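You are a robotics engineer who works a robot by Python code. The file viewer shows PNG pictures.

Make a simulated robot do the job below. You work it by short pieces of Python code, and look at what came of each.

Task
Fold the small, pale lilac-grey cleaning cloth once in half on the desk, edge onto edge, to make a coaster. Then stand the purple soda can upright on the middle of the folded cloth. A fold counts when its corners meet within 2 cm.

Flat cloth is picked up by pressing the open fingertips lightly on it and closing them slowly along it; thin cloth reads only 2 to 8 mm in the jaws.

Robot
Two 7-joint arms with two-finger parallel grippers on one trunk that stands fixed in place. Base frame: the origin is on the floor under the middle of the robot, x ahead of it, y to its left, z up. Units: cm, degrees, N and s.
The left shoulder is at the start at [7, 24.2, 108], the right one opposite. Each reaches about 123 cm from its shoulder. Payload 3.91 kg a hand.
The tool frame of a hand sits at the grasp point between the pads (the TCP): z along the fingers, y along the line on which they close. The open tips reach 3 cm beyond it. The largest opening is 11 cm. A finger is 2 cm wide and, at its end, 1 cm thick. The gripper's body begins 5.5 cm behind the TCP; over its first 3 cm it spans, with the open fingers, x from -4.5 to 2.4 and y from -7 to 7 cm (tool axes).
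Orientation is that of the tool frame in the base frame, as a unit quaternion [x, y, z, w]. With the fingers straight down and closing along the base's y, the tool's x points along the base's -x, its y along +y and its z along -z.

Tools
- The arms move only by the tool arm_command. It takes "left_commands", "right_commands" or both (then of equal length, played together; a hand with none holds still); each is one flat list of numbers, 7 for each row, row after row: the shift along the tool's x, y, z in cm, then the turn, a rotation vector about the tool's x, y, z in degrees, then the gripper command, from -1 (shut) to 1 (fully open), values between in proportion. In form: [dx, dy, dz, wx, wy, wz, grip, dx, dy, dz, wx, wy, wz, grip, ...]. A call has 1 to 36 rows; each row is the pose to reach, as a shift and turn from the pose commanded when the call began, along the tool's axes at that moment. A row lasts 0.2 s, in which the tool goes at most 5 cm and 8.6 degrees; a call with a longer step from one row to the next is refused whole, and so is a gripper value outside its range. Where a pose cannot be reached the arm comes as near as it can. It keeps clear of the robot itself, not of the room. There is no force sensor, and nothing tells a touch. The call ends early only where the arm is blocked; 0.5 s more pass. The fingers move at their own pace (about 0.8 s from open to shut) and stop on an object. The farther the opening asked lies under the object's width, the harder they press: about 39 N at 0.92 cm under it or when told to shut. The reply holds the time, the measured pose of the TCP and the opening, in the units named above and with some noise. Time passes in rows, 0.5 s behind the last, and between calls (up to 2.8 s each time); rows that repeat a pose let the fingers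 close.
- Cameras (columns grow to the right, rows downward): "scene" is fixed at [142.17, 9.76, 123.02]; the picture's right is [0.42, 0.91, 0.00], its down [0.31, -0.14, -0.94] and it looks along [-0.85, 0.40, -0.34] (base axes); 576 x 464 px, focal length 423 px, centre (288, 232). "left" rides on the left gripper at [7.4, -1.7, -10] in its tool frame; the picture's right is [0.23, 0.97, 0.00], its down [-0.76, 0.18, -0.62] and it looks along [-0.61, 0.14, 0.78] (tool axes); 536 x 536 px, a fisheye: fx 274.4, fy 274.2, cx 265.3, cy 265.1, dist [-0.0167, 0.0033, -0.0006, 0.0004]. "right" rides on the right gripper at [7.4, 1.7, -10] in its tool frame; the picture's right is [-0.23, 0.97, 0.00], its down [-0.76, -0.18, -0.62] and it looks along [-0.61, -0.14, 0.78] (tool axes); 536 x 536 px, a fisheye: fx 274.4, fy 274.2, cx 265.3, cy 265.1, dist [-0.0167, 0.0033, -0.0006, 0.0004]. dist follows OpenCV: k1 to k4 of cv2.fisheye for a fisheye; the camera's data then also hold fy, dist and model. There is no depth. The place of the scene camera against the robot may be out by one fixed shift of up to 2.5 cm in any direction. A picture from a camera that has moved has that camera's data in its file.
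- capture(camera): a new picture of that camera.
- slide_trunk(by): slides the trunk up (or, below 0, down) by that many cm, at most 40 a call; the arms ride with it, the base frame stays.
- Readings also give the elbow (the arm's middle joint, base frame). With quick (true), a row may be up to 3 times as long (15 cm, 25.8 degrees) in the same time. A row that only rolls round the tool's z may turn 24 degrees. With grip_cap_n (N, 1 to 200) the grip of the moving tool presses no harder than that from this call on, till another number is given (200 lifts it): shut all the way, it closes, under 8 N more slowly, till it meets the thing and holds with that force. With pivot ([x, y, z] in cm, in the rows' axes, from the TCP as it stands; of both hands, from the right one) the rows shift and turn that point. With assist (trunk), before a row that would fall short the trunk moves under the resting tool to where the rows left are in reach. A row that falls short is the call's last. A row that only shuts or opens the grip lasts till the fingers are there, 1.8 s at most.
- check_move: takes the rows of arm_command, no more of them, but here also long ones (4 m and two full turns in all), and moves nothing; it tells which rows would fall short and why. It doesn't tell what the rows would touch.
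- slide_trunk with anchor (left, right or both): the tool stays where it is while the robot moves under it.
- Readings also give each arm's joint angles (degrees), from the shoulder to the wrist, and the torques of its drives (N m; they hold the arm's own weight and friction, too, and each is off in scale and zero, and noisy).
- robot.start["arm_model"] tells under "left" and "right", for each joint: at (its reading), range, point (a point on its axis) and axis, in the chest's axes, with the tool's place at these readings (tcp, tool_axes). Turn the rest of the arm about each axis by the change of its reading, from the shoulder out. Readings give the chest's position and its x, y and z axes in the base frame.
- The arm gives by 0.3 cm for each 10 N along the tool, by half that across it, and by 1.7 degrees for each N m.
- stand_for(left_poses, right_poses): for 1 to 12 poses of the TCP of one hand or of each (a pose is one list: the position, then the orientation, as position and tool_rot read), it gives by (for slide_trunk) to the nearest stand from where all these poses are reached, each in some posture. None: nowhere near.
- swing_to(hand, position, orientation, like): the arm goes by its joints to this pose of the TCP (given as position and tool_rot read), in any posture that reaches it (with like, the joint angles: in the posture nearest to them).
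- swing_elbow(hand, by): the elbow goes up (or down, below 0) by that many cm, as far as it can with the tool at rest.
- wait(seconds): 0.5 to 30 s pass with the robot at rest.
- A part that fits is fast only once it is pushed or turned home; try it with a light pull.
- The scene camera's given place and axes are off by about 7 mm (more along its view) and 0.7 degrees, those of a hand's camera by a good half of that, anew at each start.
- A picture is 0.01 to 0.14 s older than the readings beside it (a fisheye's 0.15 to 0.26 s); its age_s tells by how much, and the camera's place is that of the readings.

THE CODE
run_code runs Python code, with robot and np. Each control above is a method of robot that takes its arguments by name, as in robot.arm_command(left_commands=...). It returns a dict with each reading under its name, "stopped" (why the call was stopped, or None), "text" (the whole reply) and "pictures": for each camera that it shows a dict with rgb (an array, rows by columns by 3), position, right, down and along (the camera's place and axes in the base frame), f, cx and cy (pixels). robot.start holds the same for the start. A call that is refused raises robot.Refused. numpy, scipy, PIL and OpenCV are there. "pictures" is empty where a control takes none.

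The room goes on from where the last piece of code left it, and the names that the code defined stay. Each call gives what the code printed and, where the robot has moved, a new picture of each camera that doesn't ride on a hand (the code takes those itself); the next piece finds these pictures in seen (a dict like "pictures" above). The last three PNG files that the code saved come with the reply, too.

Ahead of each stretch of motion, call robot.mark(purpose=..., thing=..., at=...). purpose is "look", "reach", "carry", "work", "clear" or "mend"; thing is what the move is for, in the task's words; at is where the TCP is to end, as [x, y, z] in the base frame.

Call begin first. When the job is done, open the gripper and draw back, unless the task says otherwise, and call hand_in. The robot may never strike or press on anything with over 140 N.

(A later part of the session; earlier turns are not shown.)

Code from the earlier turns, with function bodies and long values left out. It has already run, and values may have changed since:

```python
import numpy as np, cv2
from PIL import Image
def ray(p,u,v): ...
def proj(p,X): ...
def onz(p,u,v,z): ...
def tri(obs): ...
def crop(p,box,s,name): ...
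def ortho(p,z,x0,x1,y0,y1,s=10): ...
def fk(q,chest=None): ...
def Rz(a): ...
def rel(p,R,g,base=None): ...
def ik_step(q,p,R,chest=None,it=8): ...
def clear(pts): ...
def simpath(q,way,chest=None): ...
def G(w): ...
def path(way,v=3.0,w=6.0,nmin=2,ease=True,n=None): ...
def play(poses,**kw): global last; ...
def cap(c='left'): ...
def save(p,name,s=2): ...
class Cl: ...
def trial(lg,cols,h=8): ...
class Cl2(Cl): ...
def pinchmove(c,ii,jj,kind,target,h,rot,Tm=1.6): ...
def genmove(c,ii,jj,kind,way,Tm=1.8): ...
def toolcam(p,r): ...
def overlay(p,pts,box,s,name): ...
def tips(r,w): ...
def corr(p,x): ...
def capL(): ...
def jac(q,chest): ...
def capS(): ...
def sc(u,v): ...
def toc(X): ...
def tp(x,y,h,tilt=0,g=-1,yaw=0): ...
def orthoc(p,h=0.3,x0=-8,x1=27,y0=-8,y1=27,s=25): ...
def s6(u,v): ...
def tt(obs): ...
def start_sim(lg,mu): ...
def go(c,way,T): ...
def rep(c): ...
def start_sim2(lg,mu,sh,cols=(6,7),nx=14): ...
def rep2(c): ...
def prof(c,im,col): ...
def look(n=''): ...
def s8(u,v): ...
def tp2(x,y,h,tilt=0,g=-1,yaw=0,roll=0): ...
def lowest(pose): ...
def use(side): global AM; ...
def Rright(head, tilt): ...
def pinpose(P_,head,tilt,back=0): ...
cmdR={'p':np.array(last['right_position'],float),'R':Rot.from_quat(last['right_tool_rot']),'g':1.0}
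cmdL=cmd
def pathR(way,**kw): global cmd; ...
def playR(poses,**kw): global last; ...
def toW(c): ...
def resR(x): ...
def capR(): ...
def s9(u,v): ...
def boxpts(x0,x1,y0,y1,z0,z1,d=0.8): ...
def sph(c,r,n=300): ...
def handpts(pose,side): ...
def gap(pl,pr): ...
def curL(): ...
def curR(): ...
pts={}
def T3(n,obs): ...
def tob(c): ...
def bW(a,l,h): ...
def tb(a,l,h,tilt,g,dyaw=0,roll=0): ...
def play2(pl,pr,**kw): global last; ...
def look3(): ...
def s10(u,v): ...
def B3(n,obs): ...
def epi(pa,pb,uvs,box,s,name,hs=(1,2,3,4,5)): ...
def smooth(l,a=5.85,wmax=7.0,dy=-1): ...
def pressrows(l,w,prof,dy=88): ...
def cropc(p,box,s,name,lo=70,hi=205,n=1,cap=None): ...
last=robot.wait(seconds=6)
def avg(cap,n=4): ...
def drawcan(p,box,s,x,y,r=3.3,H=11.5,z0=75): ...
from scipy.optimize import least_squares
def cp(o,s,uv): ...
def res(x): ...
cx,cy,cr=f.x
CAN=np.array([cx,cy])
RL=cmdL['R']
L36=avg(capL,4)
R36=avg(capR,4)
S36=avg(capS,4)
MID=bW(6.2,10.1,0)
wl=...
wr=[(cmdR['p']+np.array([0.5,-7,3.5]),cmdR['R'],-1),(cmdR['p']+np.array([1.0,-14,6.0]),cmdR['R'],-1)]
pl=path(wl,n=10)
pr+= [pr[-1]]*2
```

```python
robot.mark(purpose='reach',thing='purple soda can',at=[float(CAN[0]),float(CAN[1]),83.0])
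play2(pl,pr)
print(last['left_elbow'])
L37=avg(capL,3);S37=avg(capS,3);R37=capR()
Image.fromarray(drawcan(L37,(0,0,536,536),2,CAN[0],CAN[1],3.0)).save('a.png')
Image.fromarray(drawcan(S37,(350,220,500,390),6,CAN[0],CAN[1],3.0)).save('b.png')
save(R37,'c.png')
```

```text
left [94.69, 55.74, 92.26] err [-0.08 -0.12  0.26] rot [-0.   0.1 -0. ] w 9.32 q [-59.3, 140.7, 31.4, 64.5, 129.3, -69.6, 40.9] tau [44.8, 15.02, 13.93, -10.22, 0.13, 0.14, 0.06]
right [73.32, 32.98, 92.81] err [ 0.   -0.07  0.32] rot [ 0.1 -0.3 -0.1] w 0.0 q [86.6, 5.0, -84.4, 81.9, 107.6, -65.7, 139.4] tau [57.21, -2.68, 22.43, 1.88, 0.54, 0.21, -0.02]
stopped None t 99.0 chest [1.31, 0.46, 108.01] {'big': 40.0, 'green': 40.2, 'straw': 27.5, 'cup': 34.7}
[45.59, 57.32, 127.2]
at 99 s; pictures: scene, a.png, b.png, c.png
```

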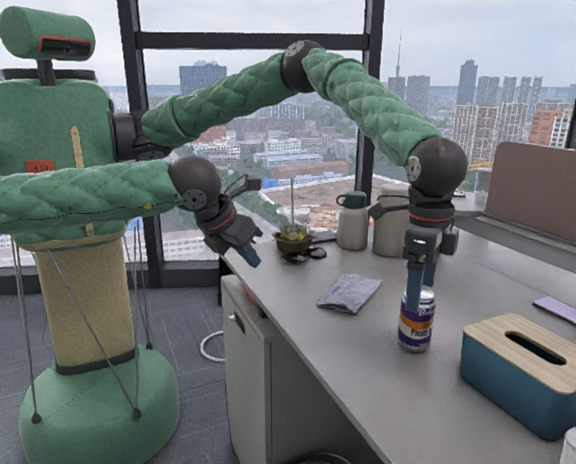

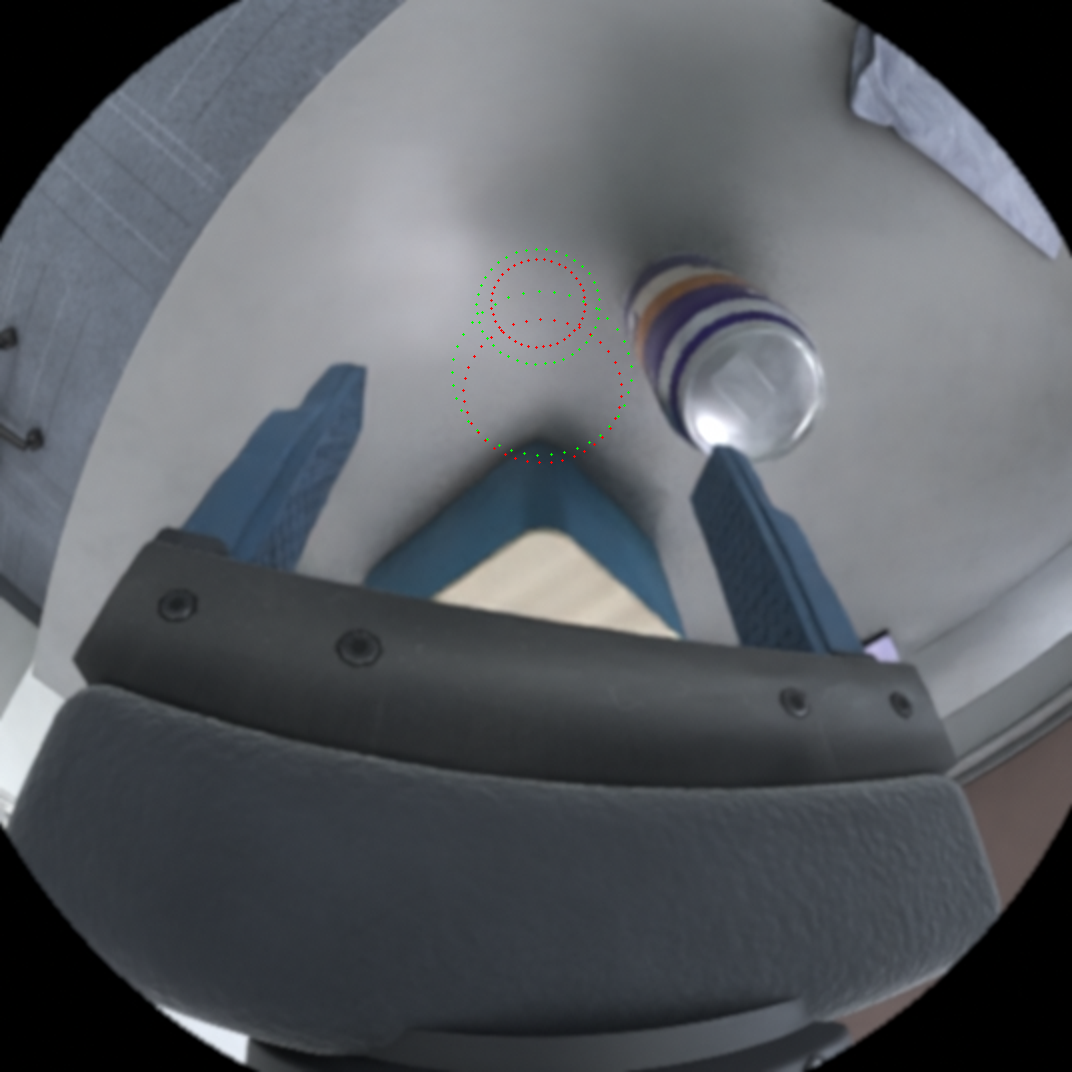

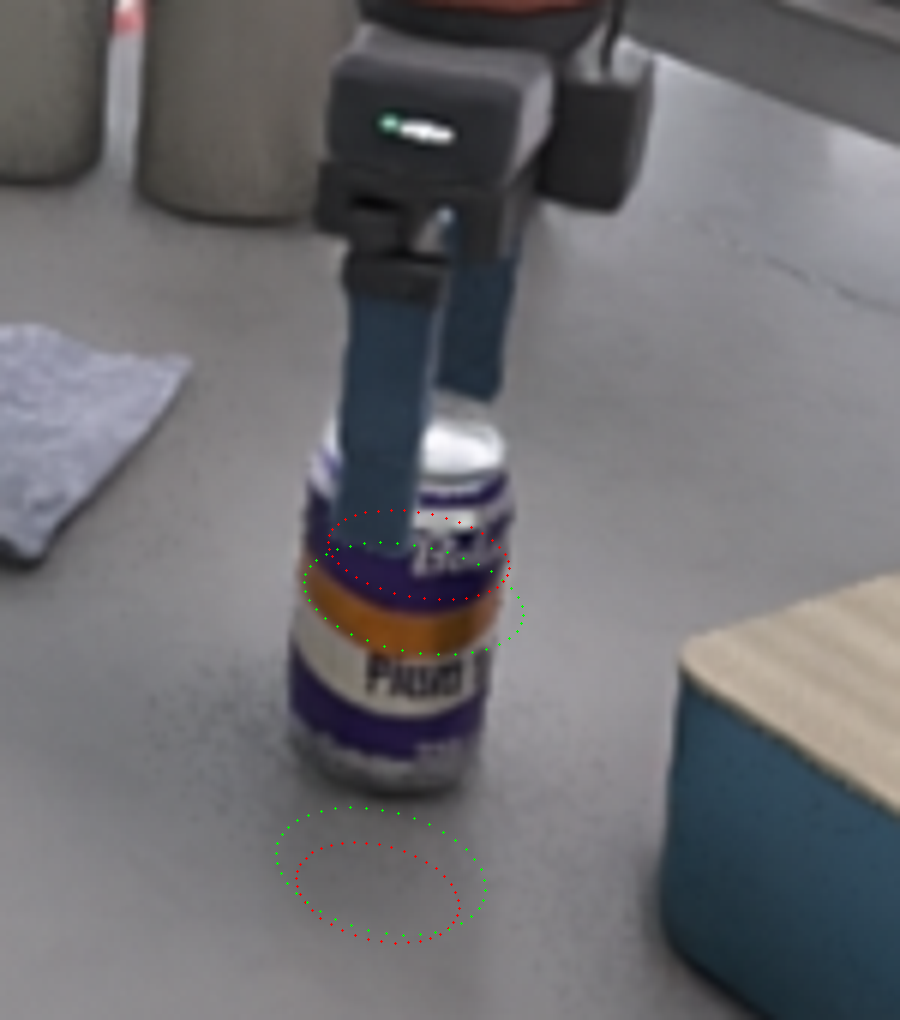

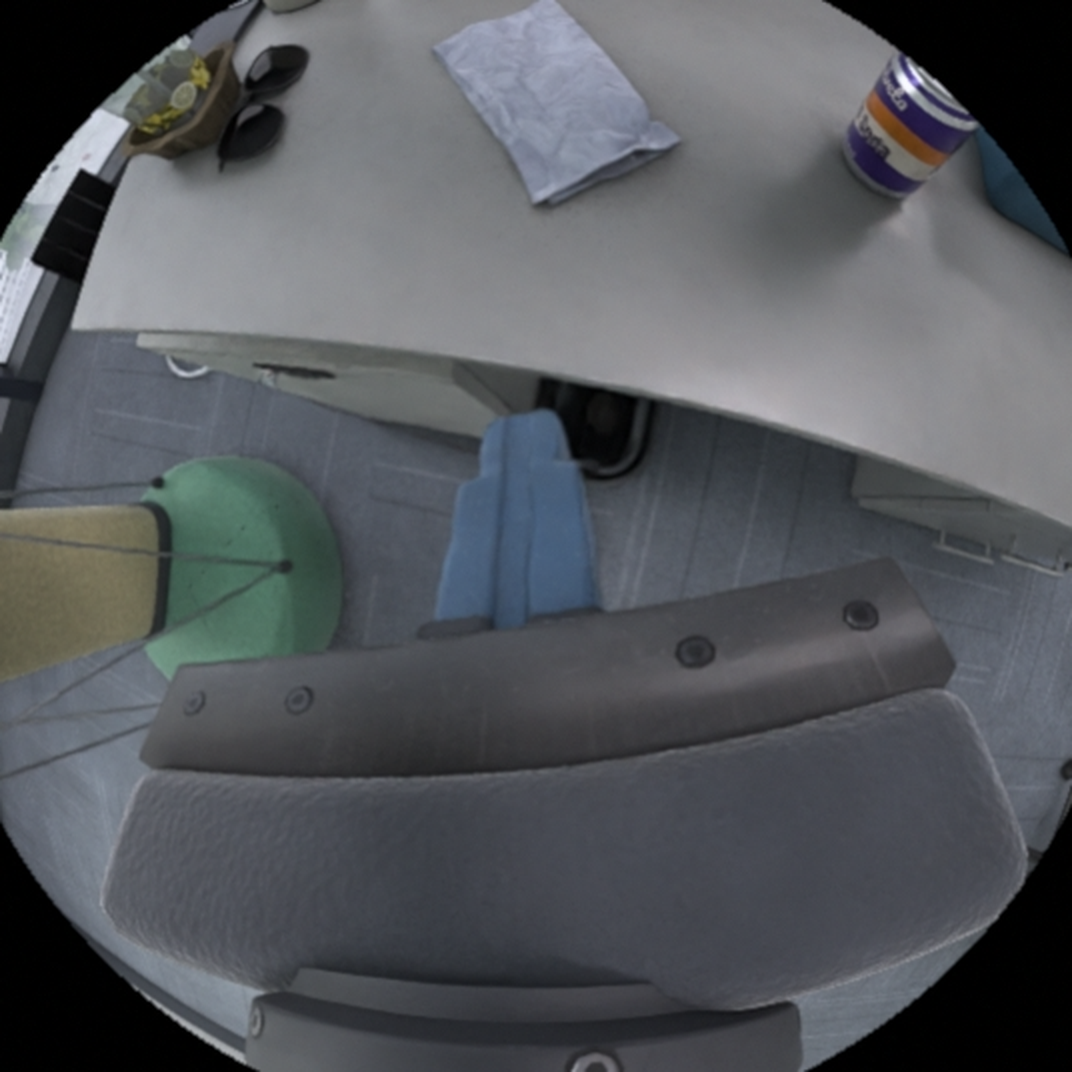

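```python
L38=avg(capL,3);S38=avg(capS,3);R38=avg(capR,3)
print('change between pictures',np.abs(L38['rgb'][120:240,300:420].astype(float)-L37['rgb'][120:240,300:420]).mean().round(2))
crop(L38,(290,110,430,250),7,'a.png');crop(S38,(385,275,450,365),10,'b.png');crop(R38,(405,15,505,110),9,'c.png')
print(onz(L38,376,196,86.5).round(2), last['text'][-300:])
```

```text
change between pictures 2.24
[89.4  60.14 86.5 ] 26]
left joints allow a turn about the tool's z of: [210.0, -130.0]
right joints allow a turn about the tool's z of: [60.0, -310.0]
trunk travel left (down, up): [-52.5, 41.5]
chest position: [1.31, 0.46, 108.01]
chest axes: [[0.9999, -0.0001, -0.0113], [0.0, 1.0, -0.0042], [0.0113, 0.0042, 0.9999]]
at 99 s; pictures: a.png, b.png, c.png
```

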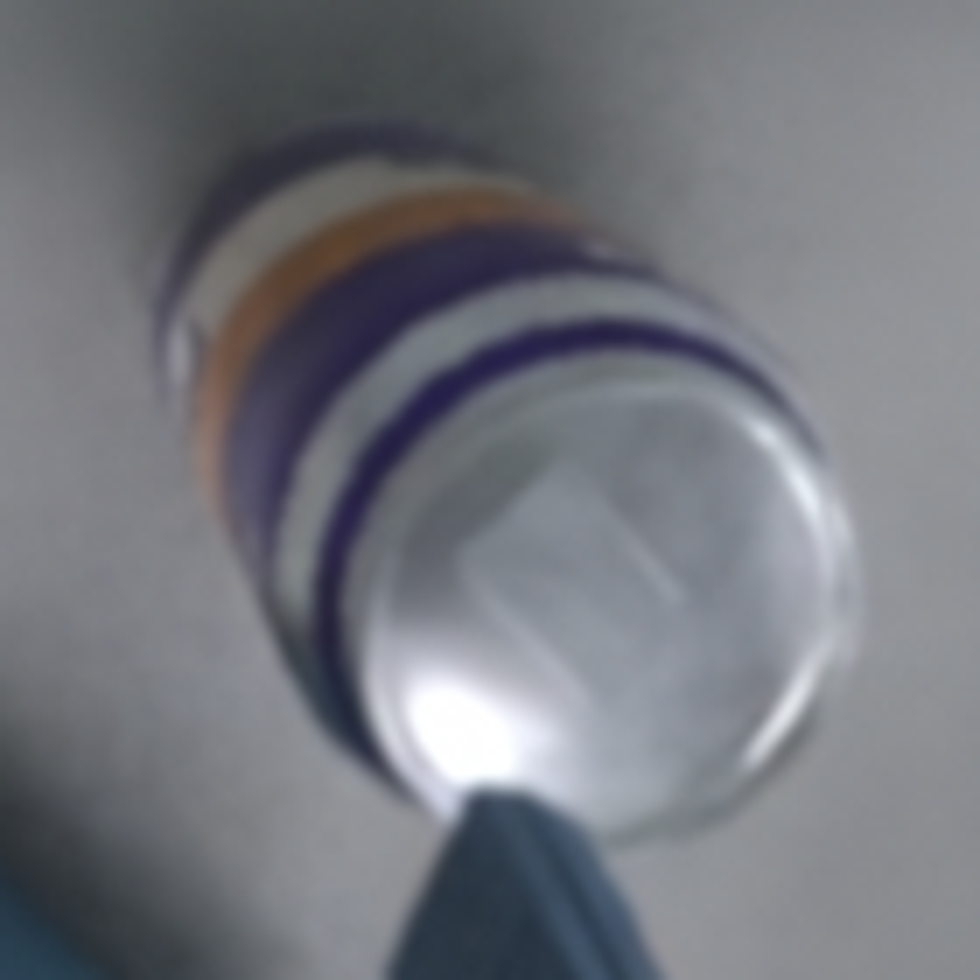

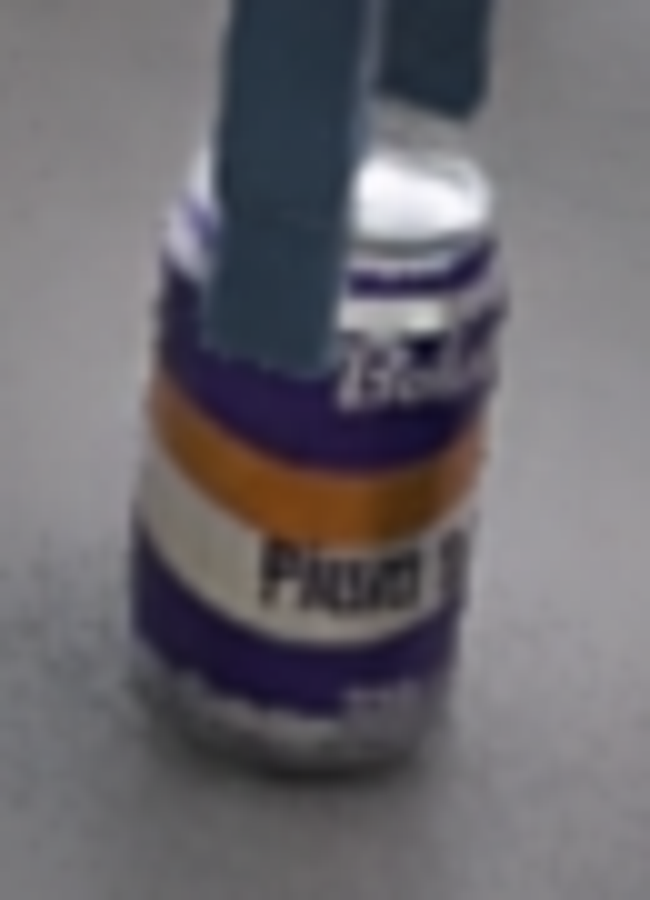

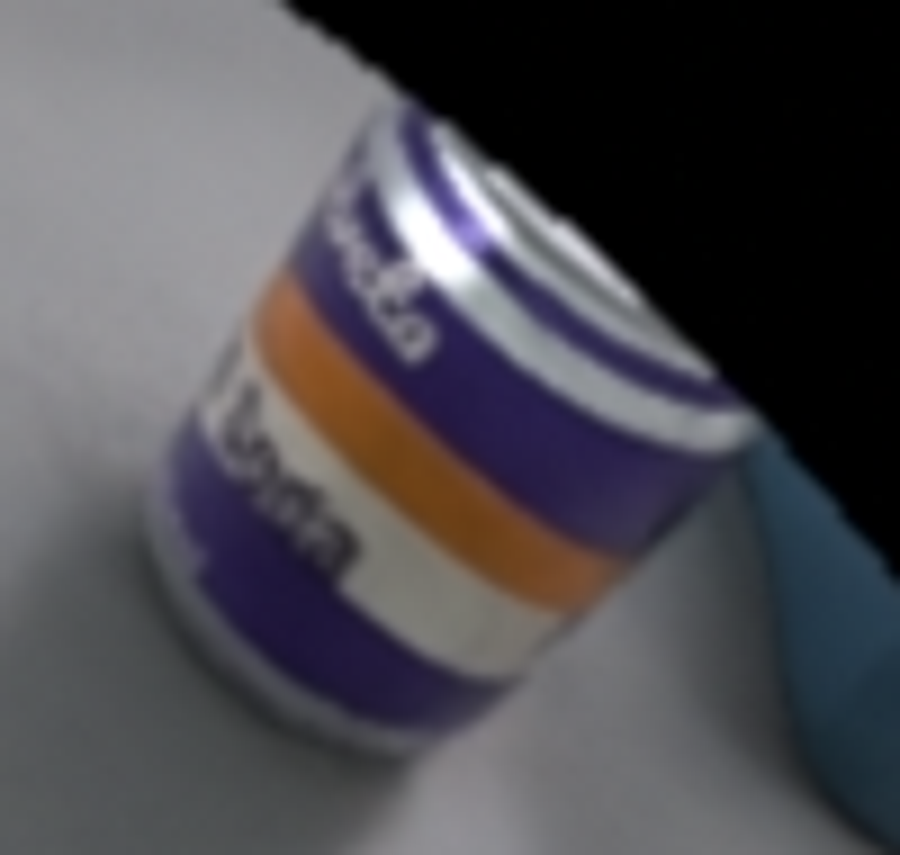

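```python
sil=[(S38,cp((385,275),10,uv)) for uv in [(160,290),(147,420),(132,580),(503,310),(484,450),(462,600)]]
sil+=[(L38,cp((290,110),7,uv)) for uv in [(205,490),(240,570),(275,640),(530,178),(610,232),(680,288)]]
sil+=[(R38,cp((405,15),9,uv)) for uv in [(325,180),(260,290),(200,400),(700,505),(600,600),(500,700)]]
f=least_squares(res,[89.4,60.1,3.0]);print(f.x.round(2),np.round(f.fun,2))
rim=[cp((290,110),7,uv) for uv in [(620,372),(480,420),(385,540),(360,660),(410,780),(660,838),(780,780),(860,620),(830,490),(740,395)]]
for z in (86.0,86.5,87.0):
    Q=np.array([onz(L38,u,v,z)[:2] for u,v in rim]);g=least_squares(lambda x:np.linalg.norm(Q-x[:2],axis=1)-x[2],[89.4,60.1,2.5]);print(z,g.x.round(2))
CAN=f.x[:2].copy()
Image.fromarray(drawcan(L38,(290,110,430,250),7,*f.x)).save('a.png')
S0=robot.start['pictures']['scene']['rgb'] if 'pictures' in robot.start else None
Image.fromarray(np.hstack([S0[150:464,200:576],S38['rgb'][150:464,200:576]])).resize((1504,628),Image.BICUBIC).save('b.png')
for uv,z in [((270,265),83.5),((218,299),83.5),((339,318),83.5),((268,220),75)]: print('box',uv,onz(L38,*uv,z).round(1))
```

```text
[89.23 60.65  3.11] [ 0.   -0.   -0.03 -0.09 -0.1  -0.13  0.15  0.2   0.19  0.   -0.04 -0.13
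  0.13  0.11  0.02 -0.04 -0.11 -0.14]
86.0 [89.35 60.76  2.66]
86.5 [89.39 60.44  2.57]
87.0 [89.42 60.12  2.49]
box (270, 265) [99.8 61.7 83.5]
box (218, 299) [106.4  61.5  83.5]
box (339, 318) [99.  72.1 83.5]
box (268, 220) [100.1  61.8  75. ]
at 99 s; pictures: a.png, b.png
```

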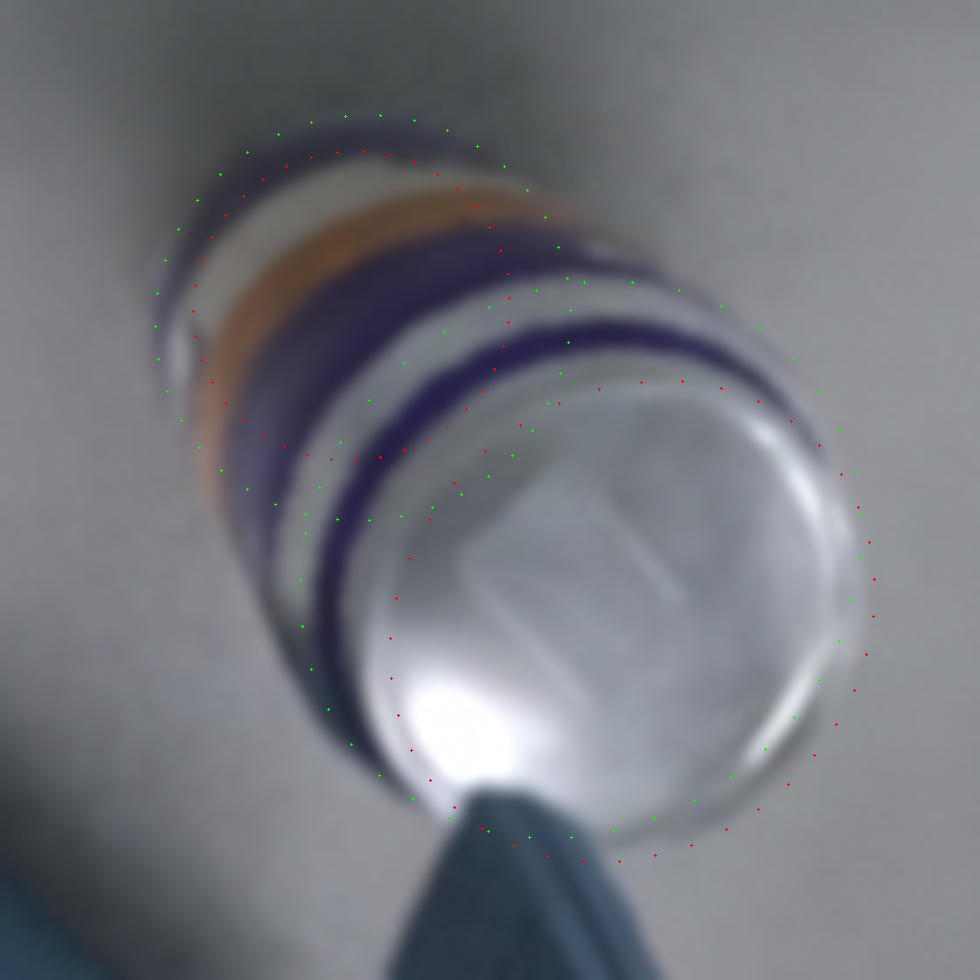

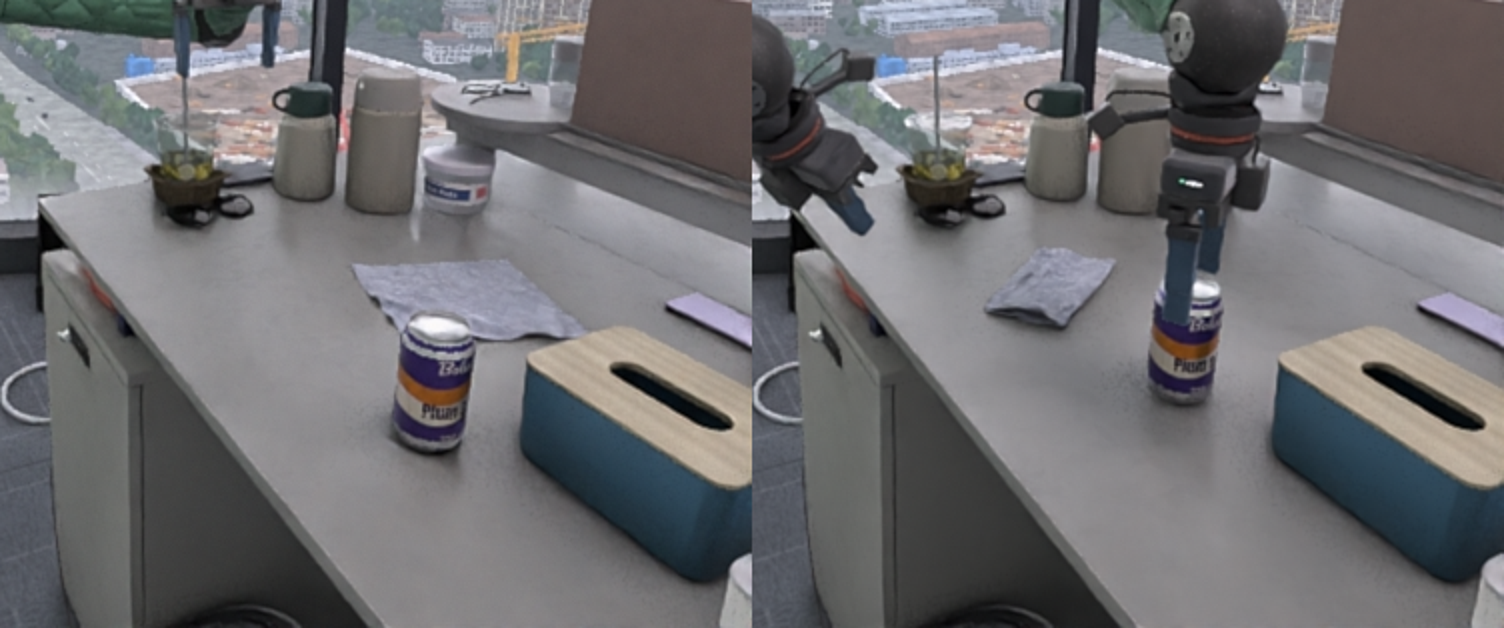

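```python
CAN=np.array([89.3,60.6]);use('left')
tgt=CAN+np.array([0.08,0.1])
way=[(np.r_[tgt+[0.6,-0.5],91.9],RL,G(9.5)),(np.r_[tgt,90.5],RL,G(9.5))]
P=path(way,v=2.2)
robot.mark(purpose='reach',thing='purple soda can',at=[float(CAN[0]),float(CAN[1]),83.0])
play(P)
L39=avg(capL,2);S39=avg(capS,2)
Image.fromarray(drawcan(L39,(130,90,410,340),4,CAN[0],CAN[1],3.1,11.3)).save('a.png')
Image.fromarray(drawcan(S39,(350,220,500,390),6,CAN[0],CAN[1],3.1,11.3)).save('b.png')
```

```text
stopped None t 100.5 pos [89.22, 60.71, 90.83] err [-0.16  0.01  0.33] rot err [-0.1  0.1 -0. ] w 9.46
 elbow [40.81, 62.01, 127.89] q [-55.2, 134.1, 28.6, 71.6, 125.7, -67.5, 40.8] tau [41.95, 19.44, 14.5, -8.61, 0.09, 0.12, 0.12] chest [1.27, 0.51, 108.01]
at 101 s; pictures: scene, a.png, b.png
```

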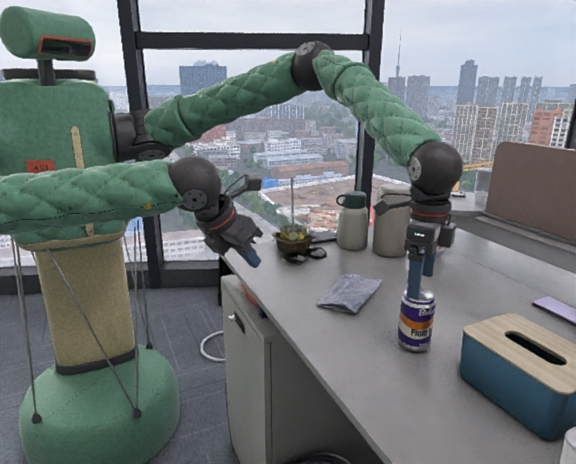

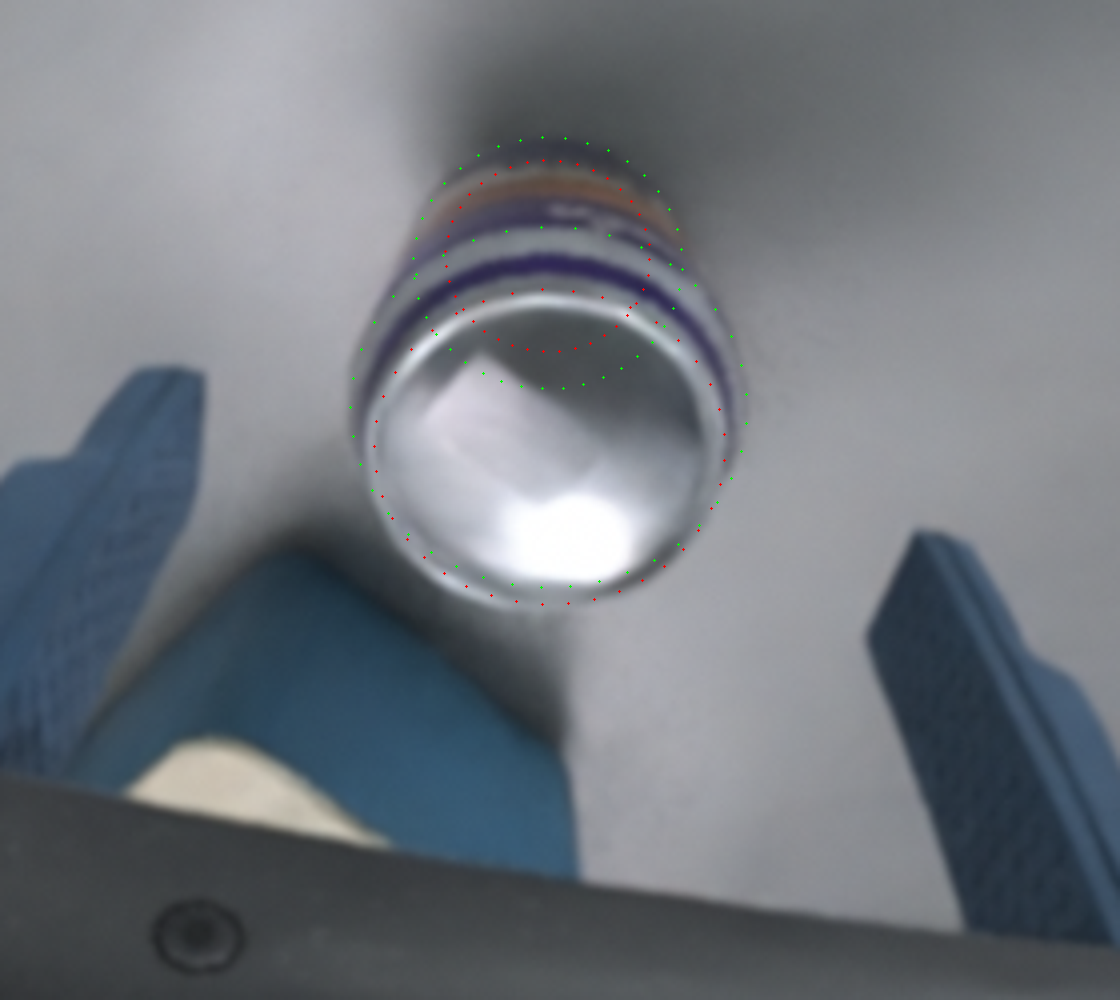

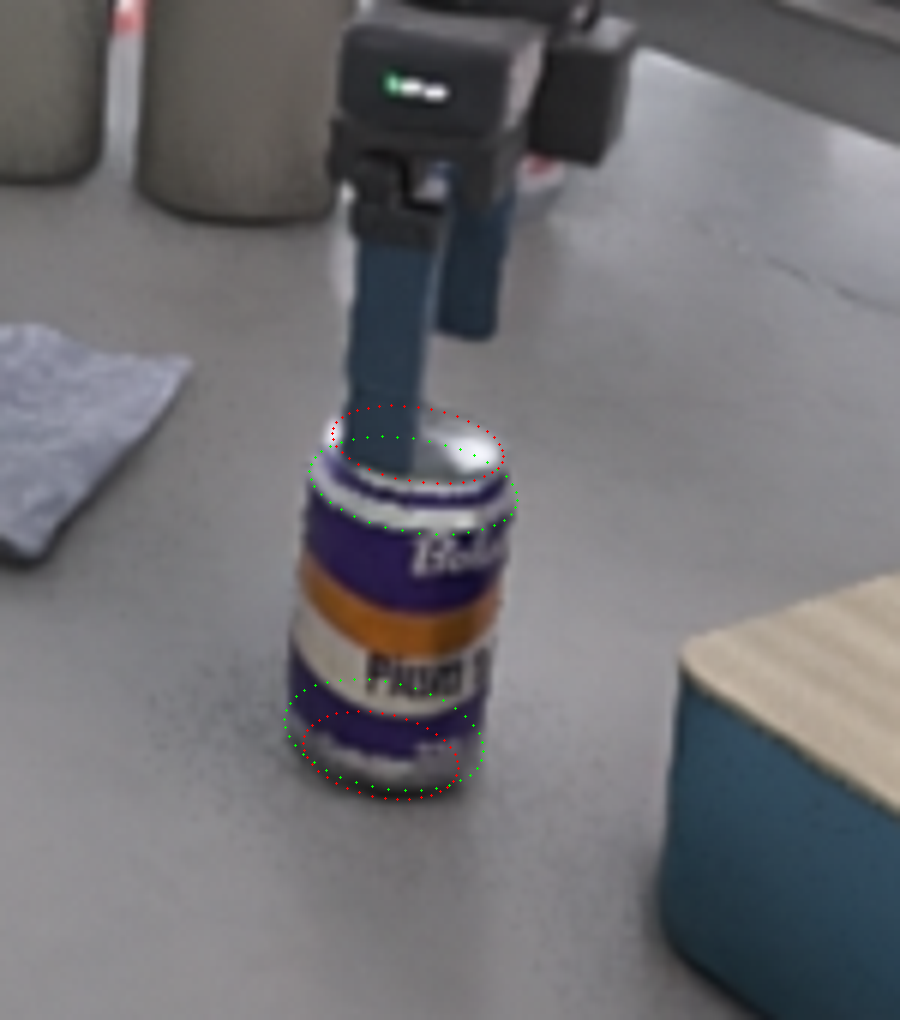

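```python
tgt=np.array([89.45,60.6])
P=path([(np.r_[tgt,82.8],RL,G(9.0))],v=2.2)
P+=[(np.r_[tgt,82.8],RL,-1.0)]
robot.mark(purpose='reach',thing='purple soda can',at=[float(tgt[0]),float(tgt[1]),82.8])
play(P,grip_cap_n=22)
gz=last['left_position'];tau0=last['left_joint torques']
L40=capL();S40=capS()
save(L40,'a.png');crop(S40,(350,220,500,390),6,'b.png')
```

```text
stopped None t 104.3 pos [89.34, 60.52, 82.95] err [-0.11 -0.08  0.15] rot err [ 0.2  0.1 -0.3] w 6.11
 elbow [42.74, 61.99, 124.36] q [-60.9, 134.3, 28.8, 71.4, 124.6, -62.3, 41.3] tau [46.09, 17.08, 15.3, -8.0, 0.0, 0.03, 0.03] chest [1.23, 0.51, 108.0]
at 104 s; pictures: scene, a.png, b.png
```

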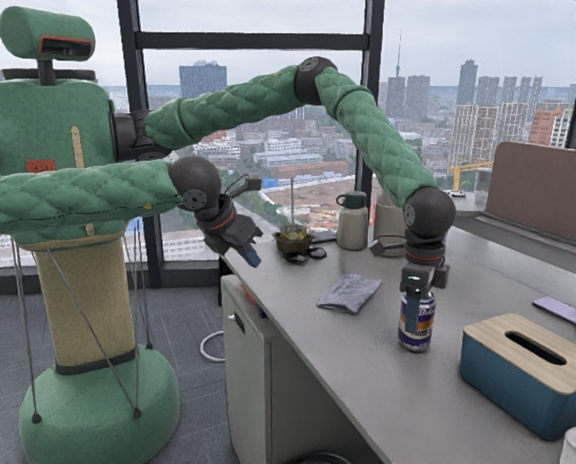

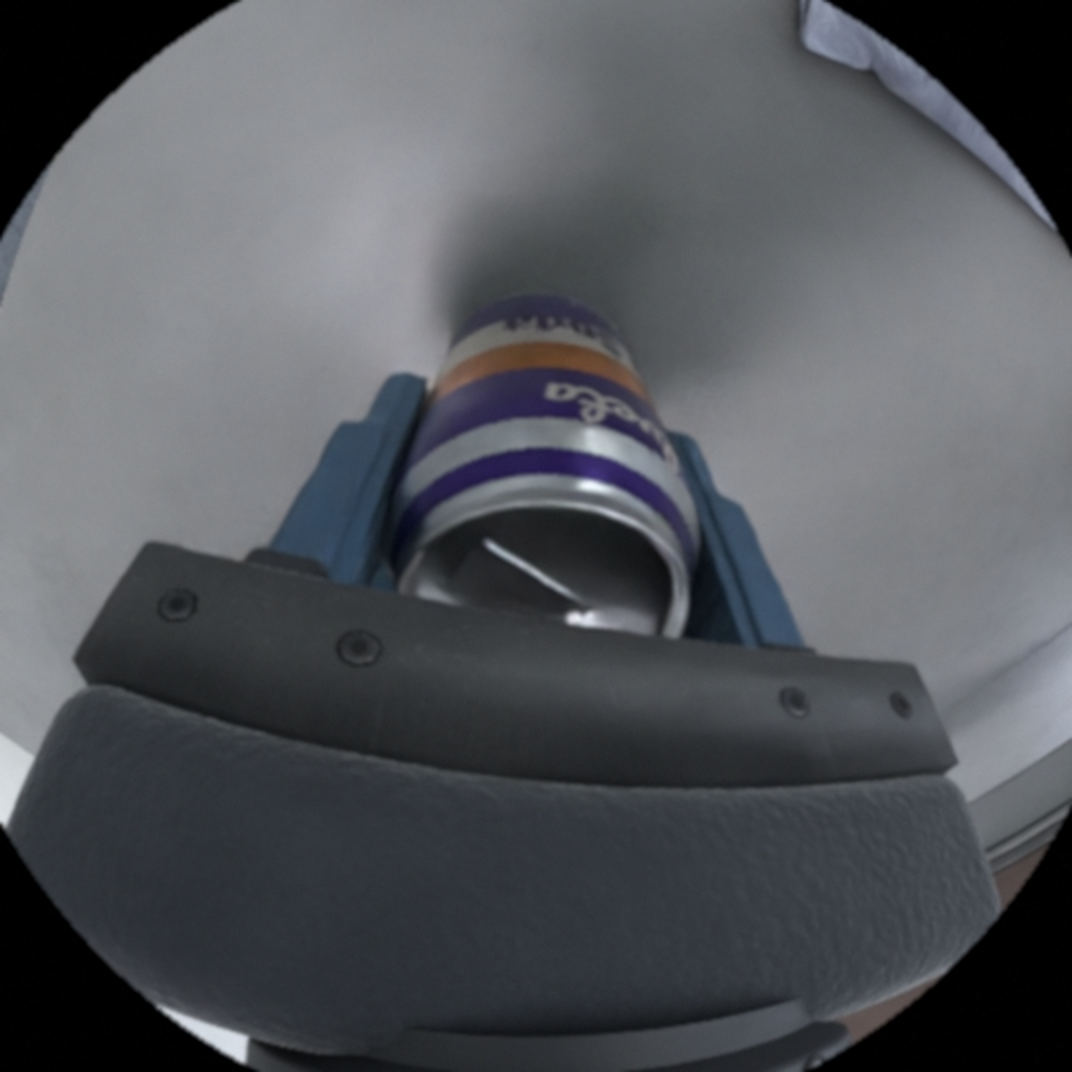

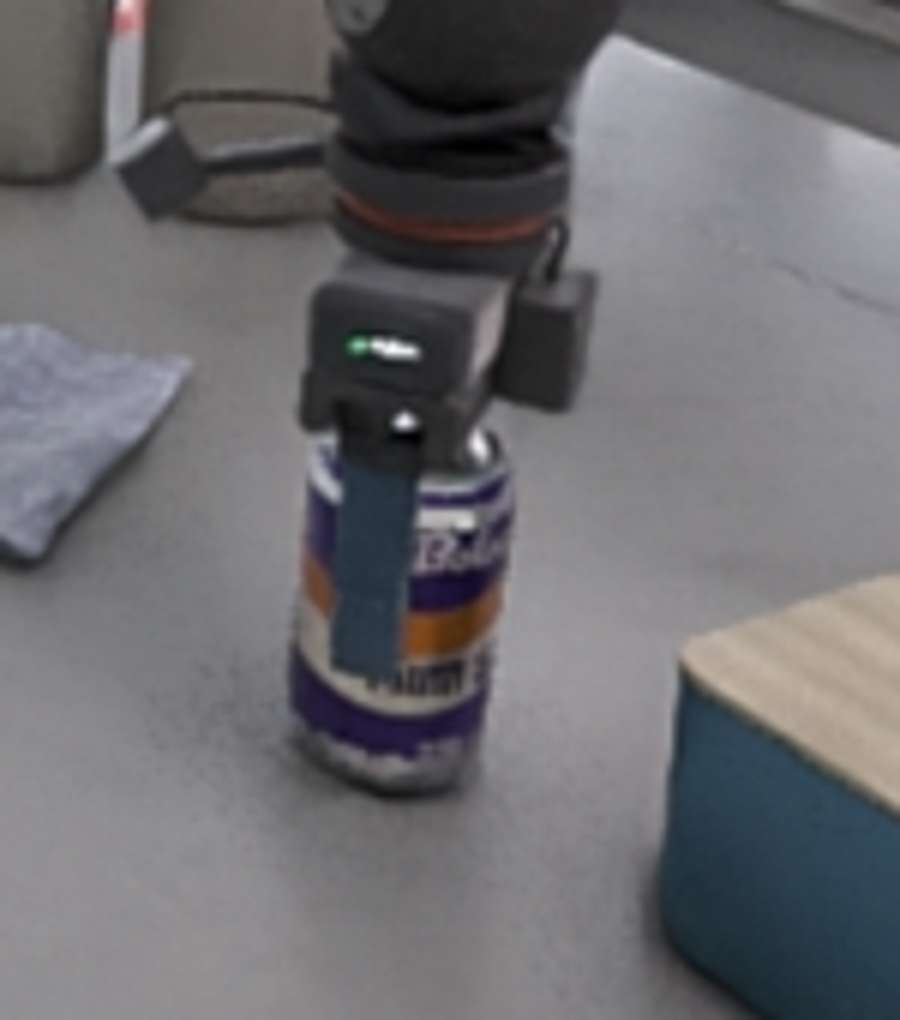

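```python
M=MID[:2]+np.array([0.15,0.08])
way=[(np.r_[tgt+[-0.3,0],86.0],RL,-1),(np.r_[tgt+[-5,0.1],88.6],RL,-1),(np.r_[M+[4,0],88.6],RL,-1),(np.r_[M,86.6],RL,-1)]
P=path(way,v=2.8)
print(len(P),robot.check_move(left_commands=[float(x) for p in P for x in rel(*p)])['text'][:200],min(gap(p,curR())[0] for p in P))
robot.mark(purpose='carry',thing='purple soda can',at=[float(M[0]),float(M[1]),83.2])
play(P)
L41,R41,S41=look3()
```

```text
13 every row is in reach (16.4, 'cam', 'cam')
stopped None t 107.5 pos [66.1, 60.92, 86.94] err [-0.1  -0.11  0.34] rot err [ 0.2  0.1 -0.3] w 6.11
 elbow [21.24, 72.53, 127.71] q [-27.2, 116.0, 7.8, 106.4, 107.2, -63.7, 55.7] tau [26.34, 38.15, 19.12, -3.87, 0.14, 0.18, 0.13] chest [1.03, 0.55, 107.92]
at 108 s; pictures: scene, a.png, b.png, c.png
```

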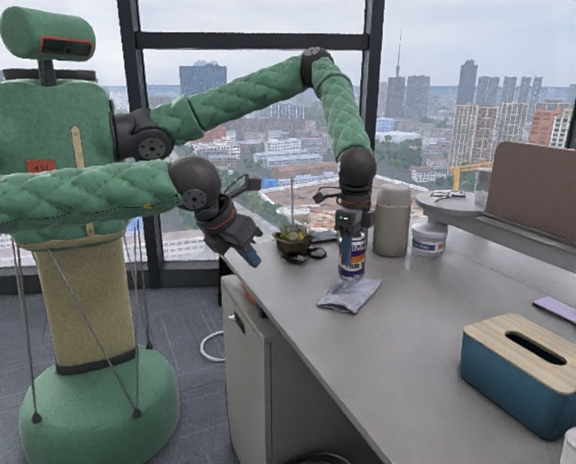

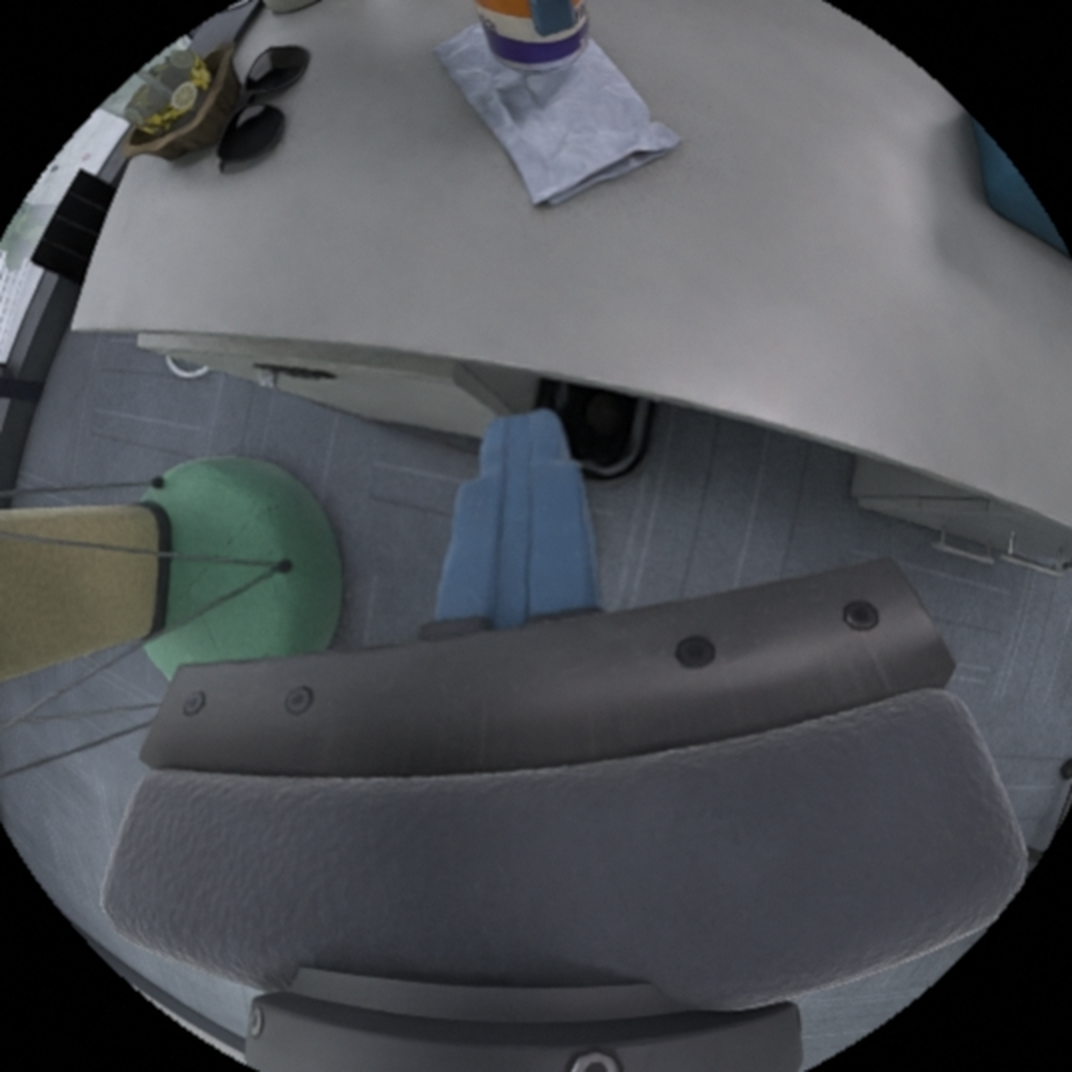

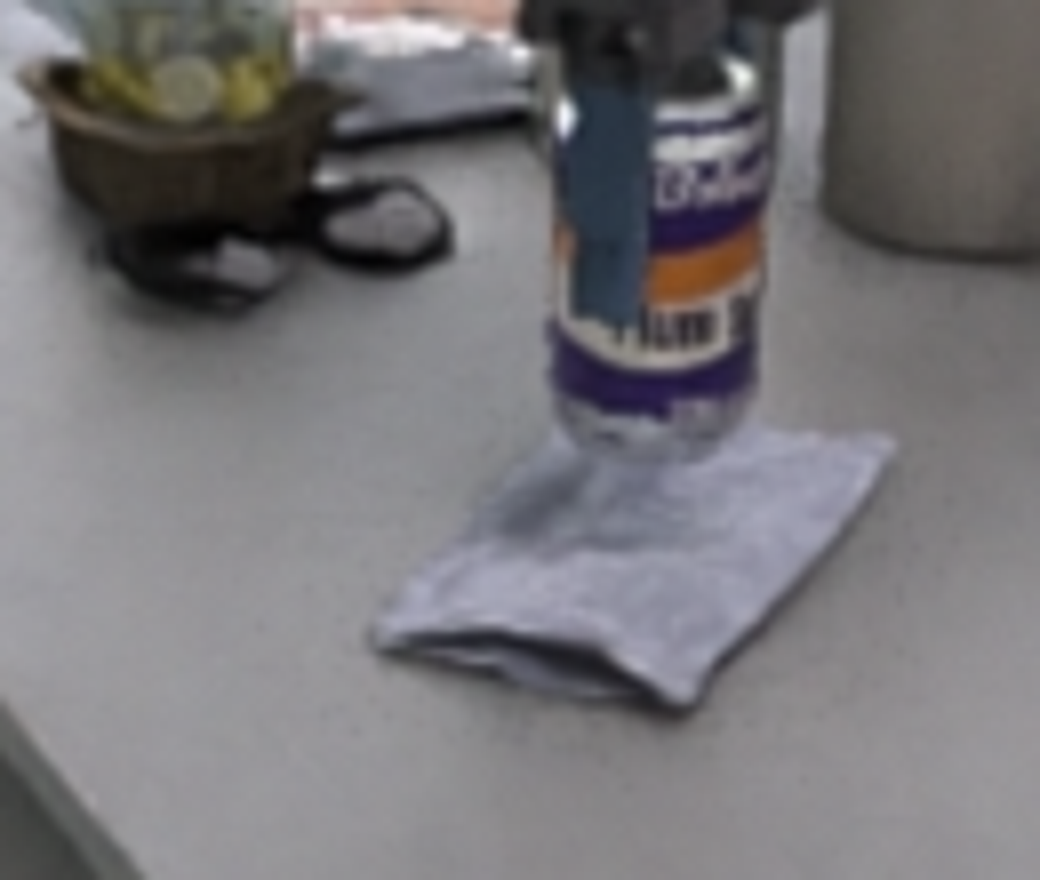

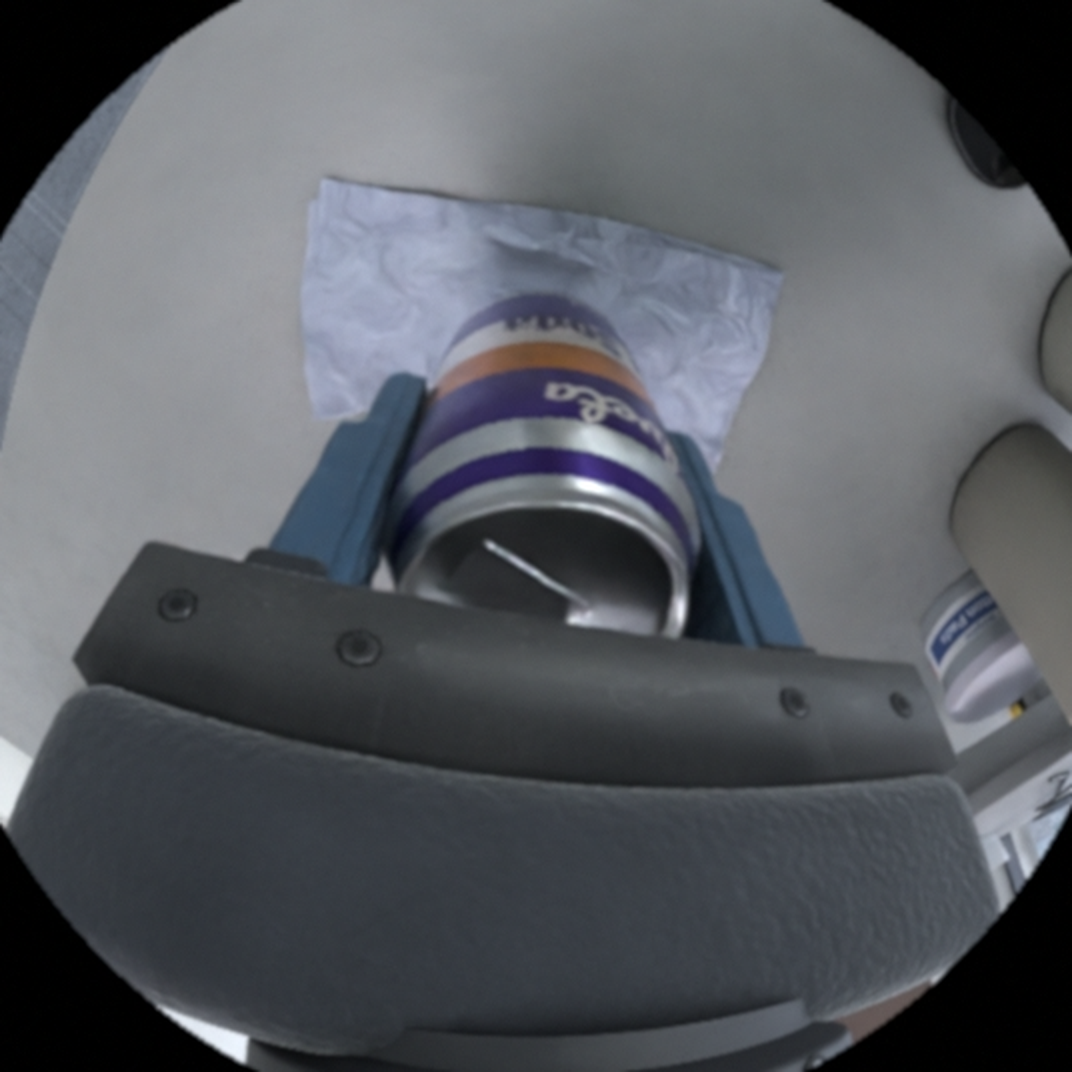

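```python
P=[(np.r_[M,z],RL,-1) for z in (85.9,85.0,84.2,83.6,83.15,82.88)]
robot.mark(purpose='carry',thing='purple soda can',at=[float(M[0]),float(M[1]),82.9])
play(P)
L42,R42,S42=look3()
```

```text
stopped None t 109.1 pos [66.0, 61.07, 83.26] err [-0.2   0.04  0.38] rot err [ 0.3 -0.  -0.3] w 6.11
 elbow [22.51, 72.98, 126.49] q [-31.4, 115.9, 8.5, 106.0, 105.8, -60.5, 56.3] tau [26.31, 36.53, 18.84, -4.36, 0.18, 0.16, 0.17] chest [1.04, 0.57, 107.92]
at 109 s; pictures: scene, a.png, b.png, c.png
```

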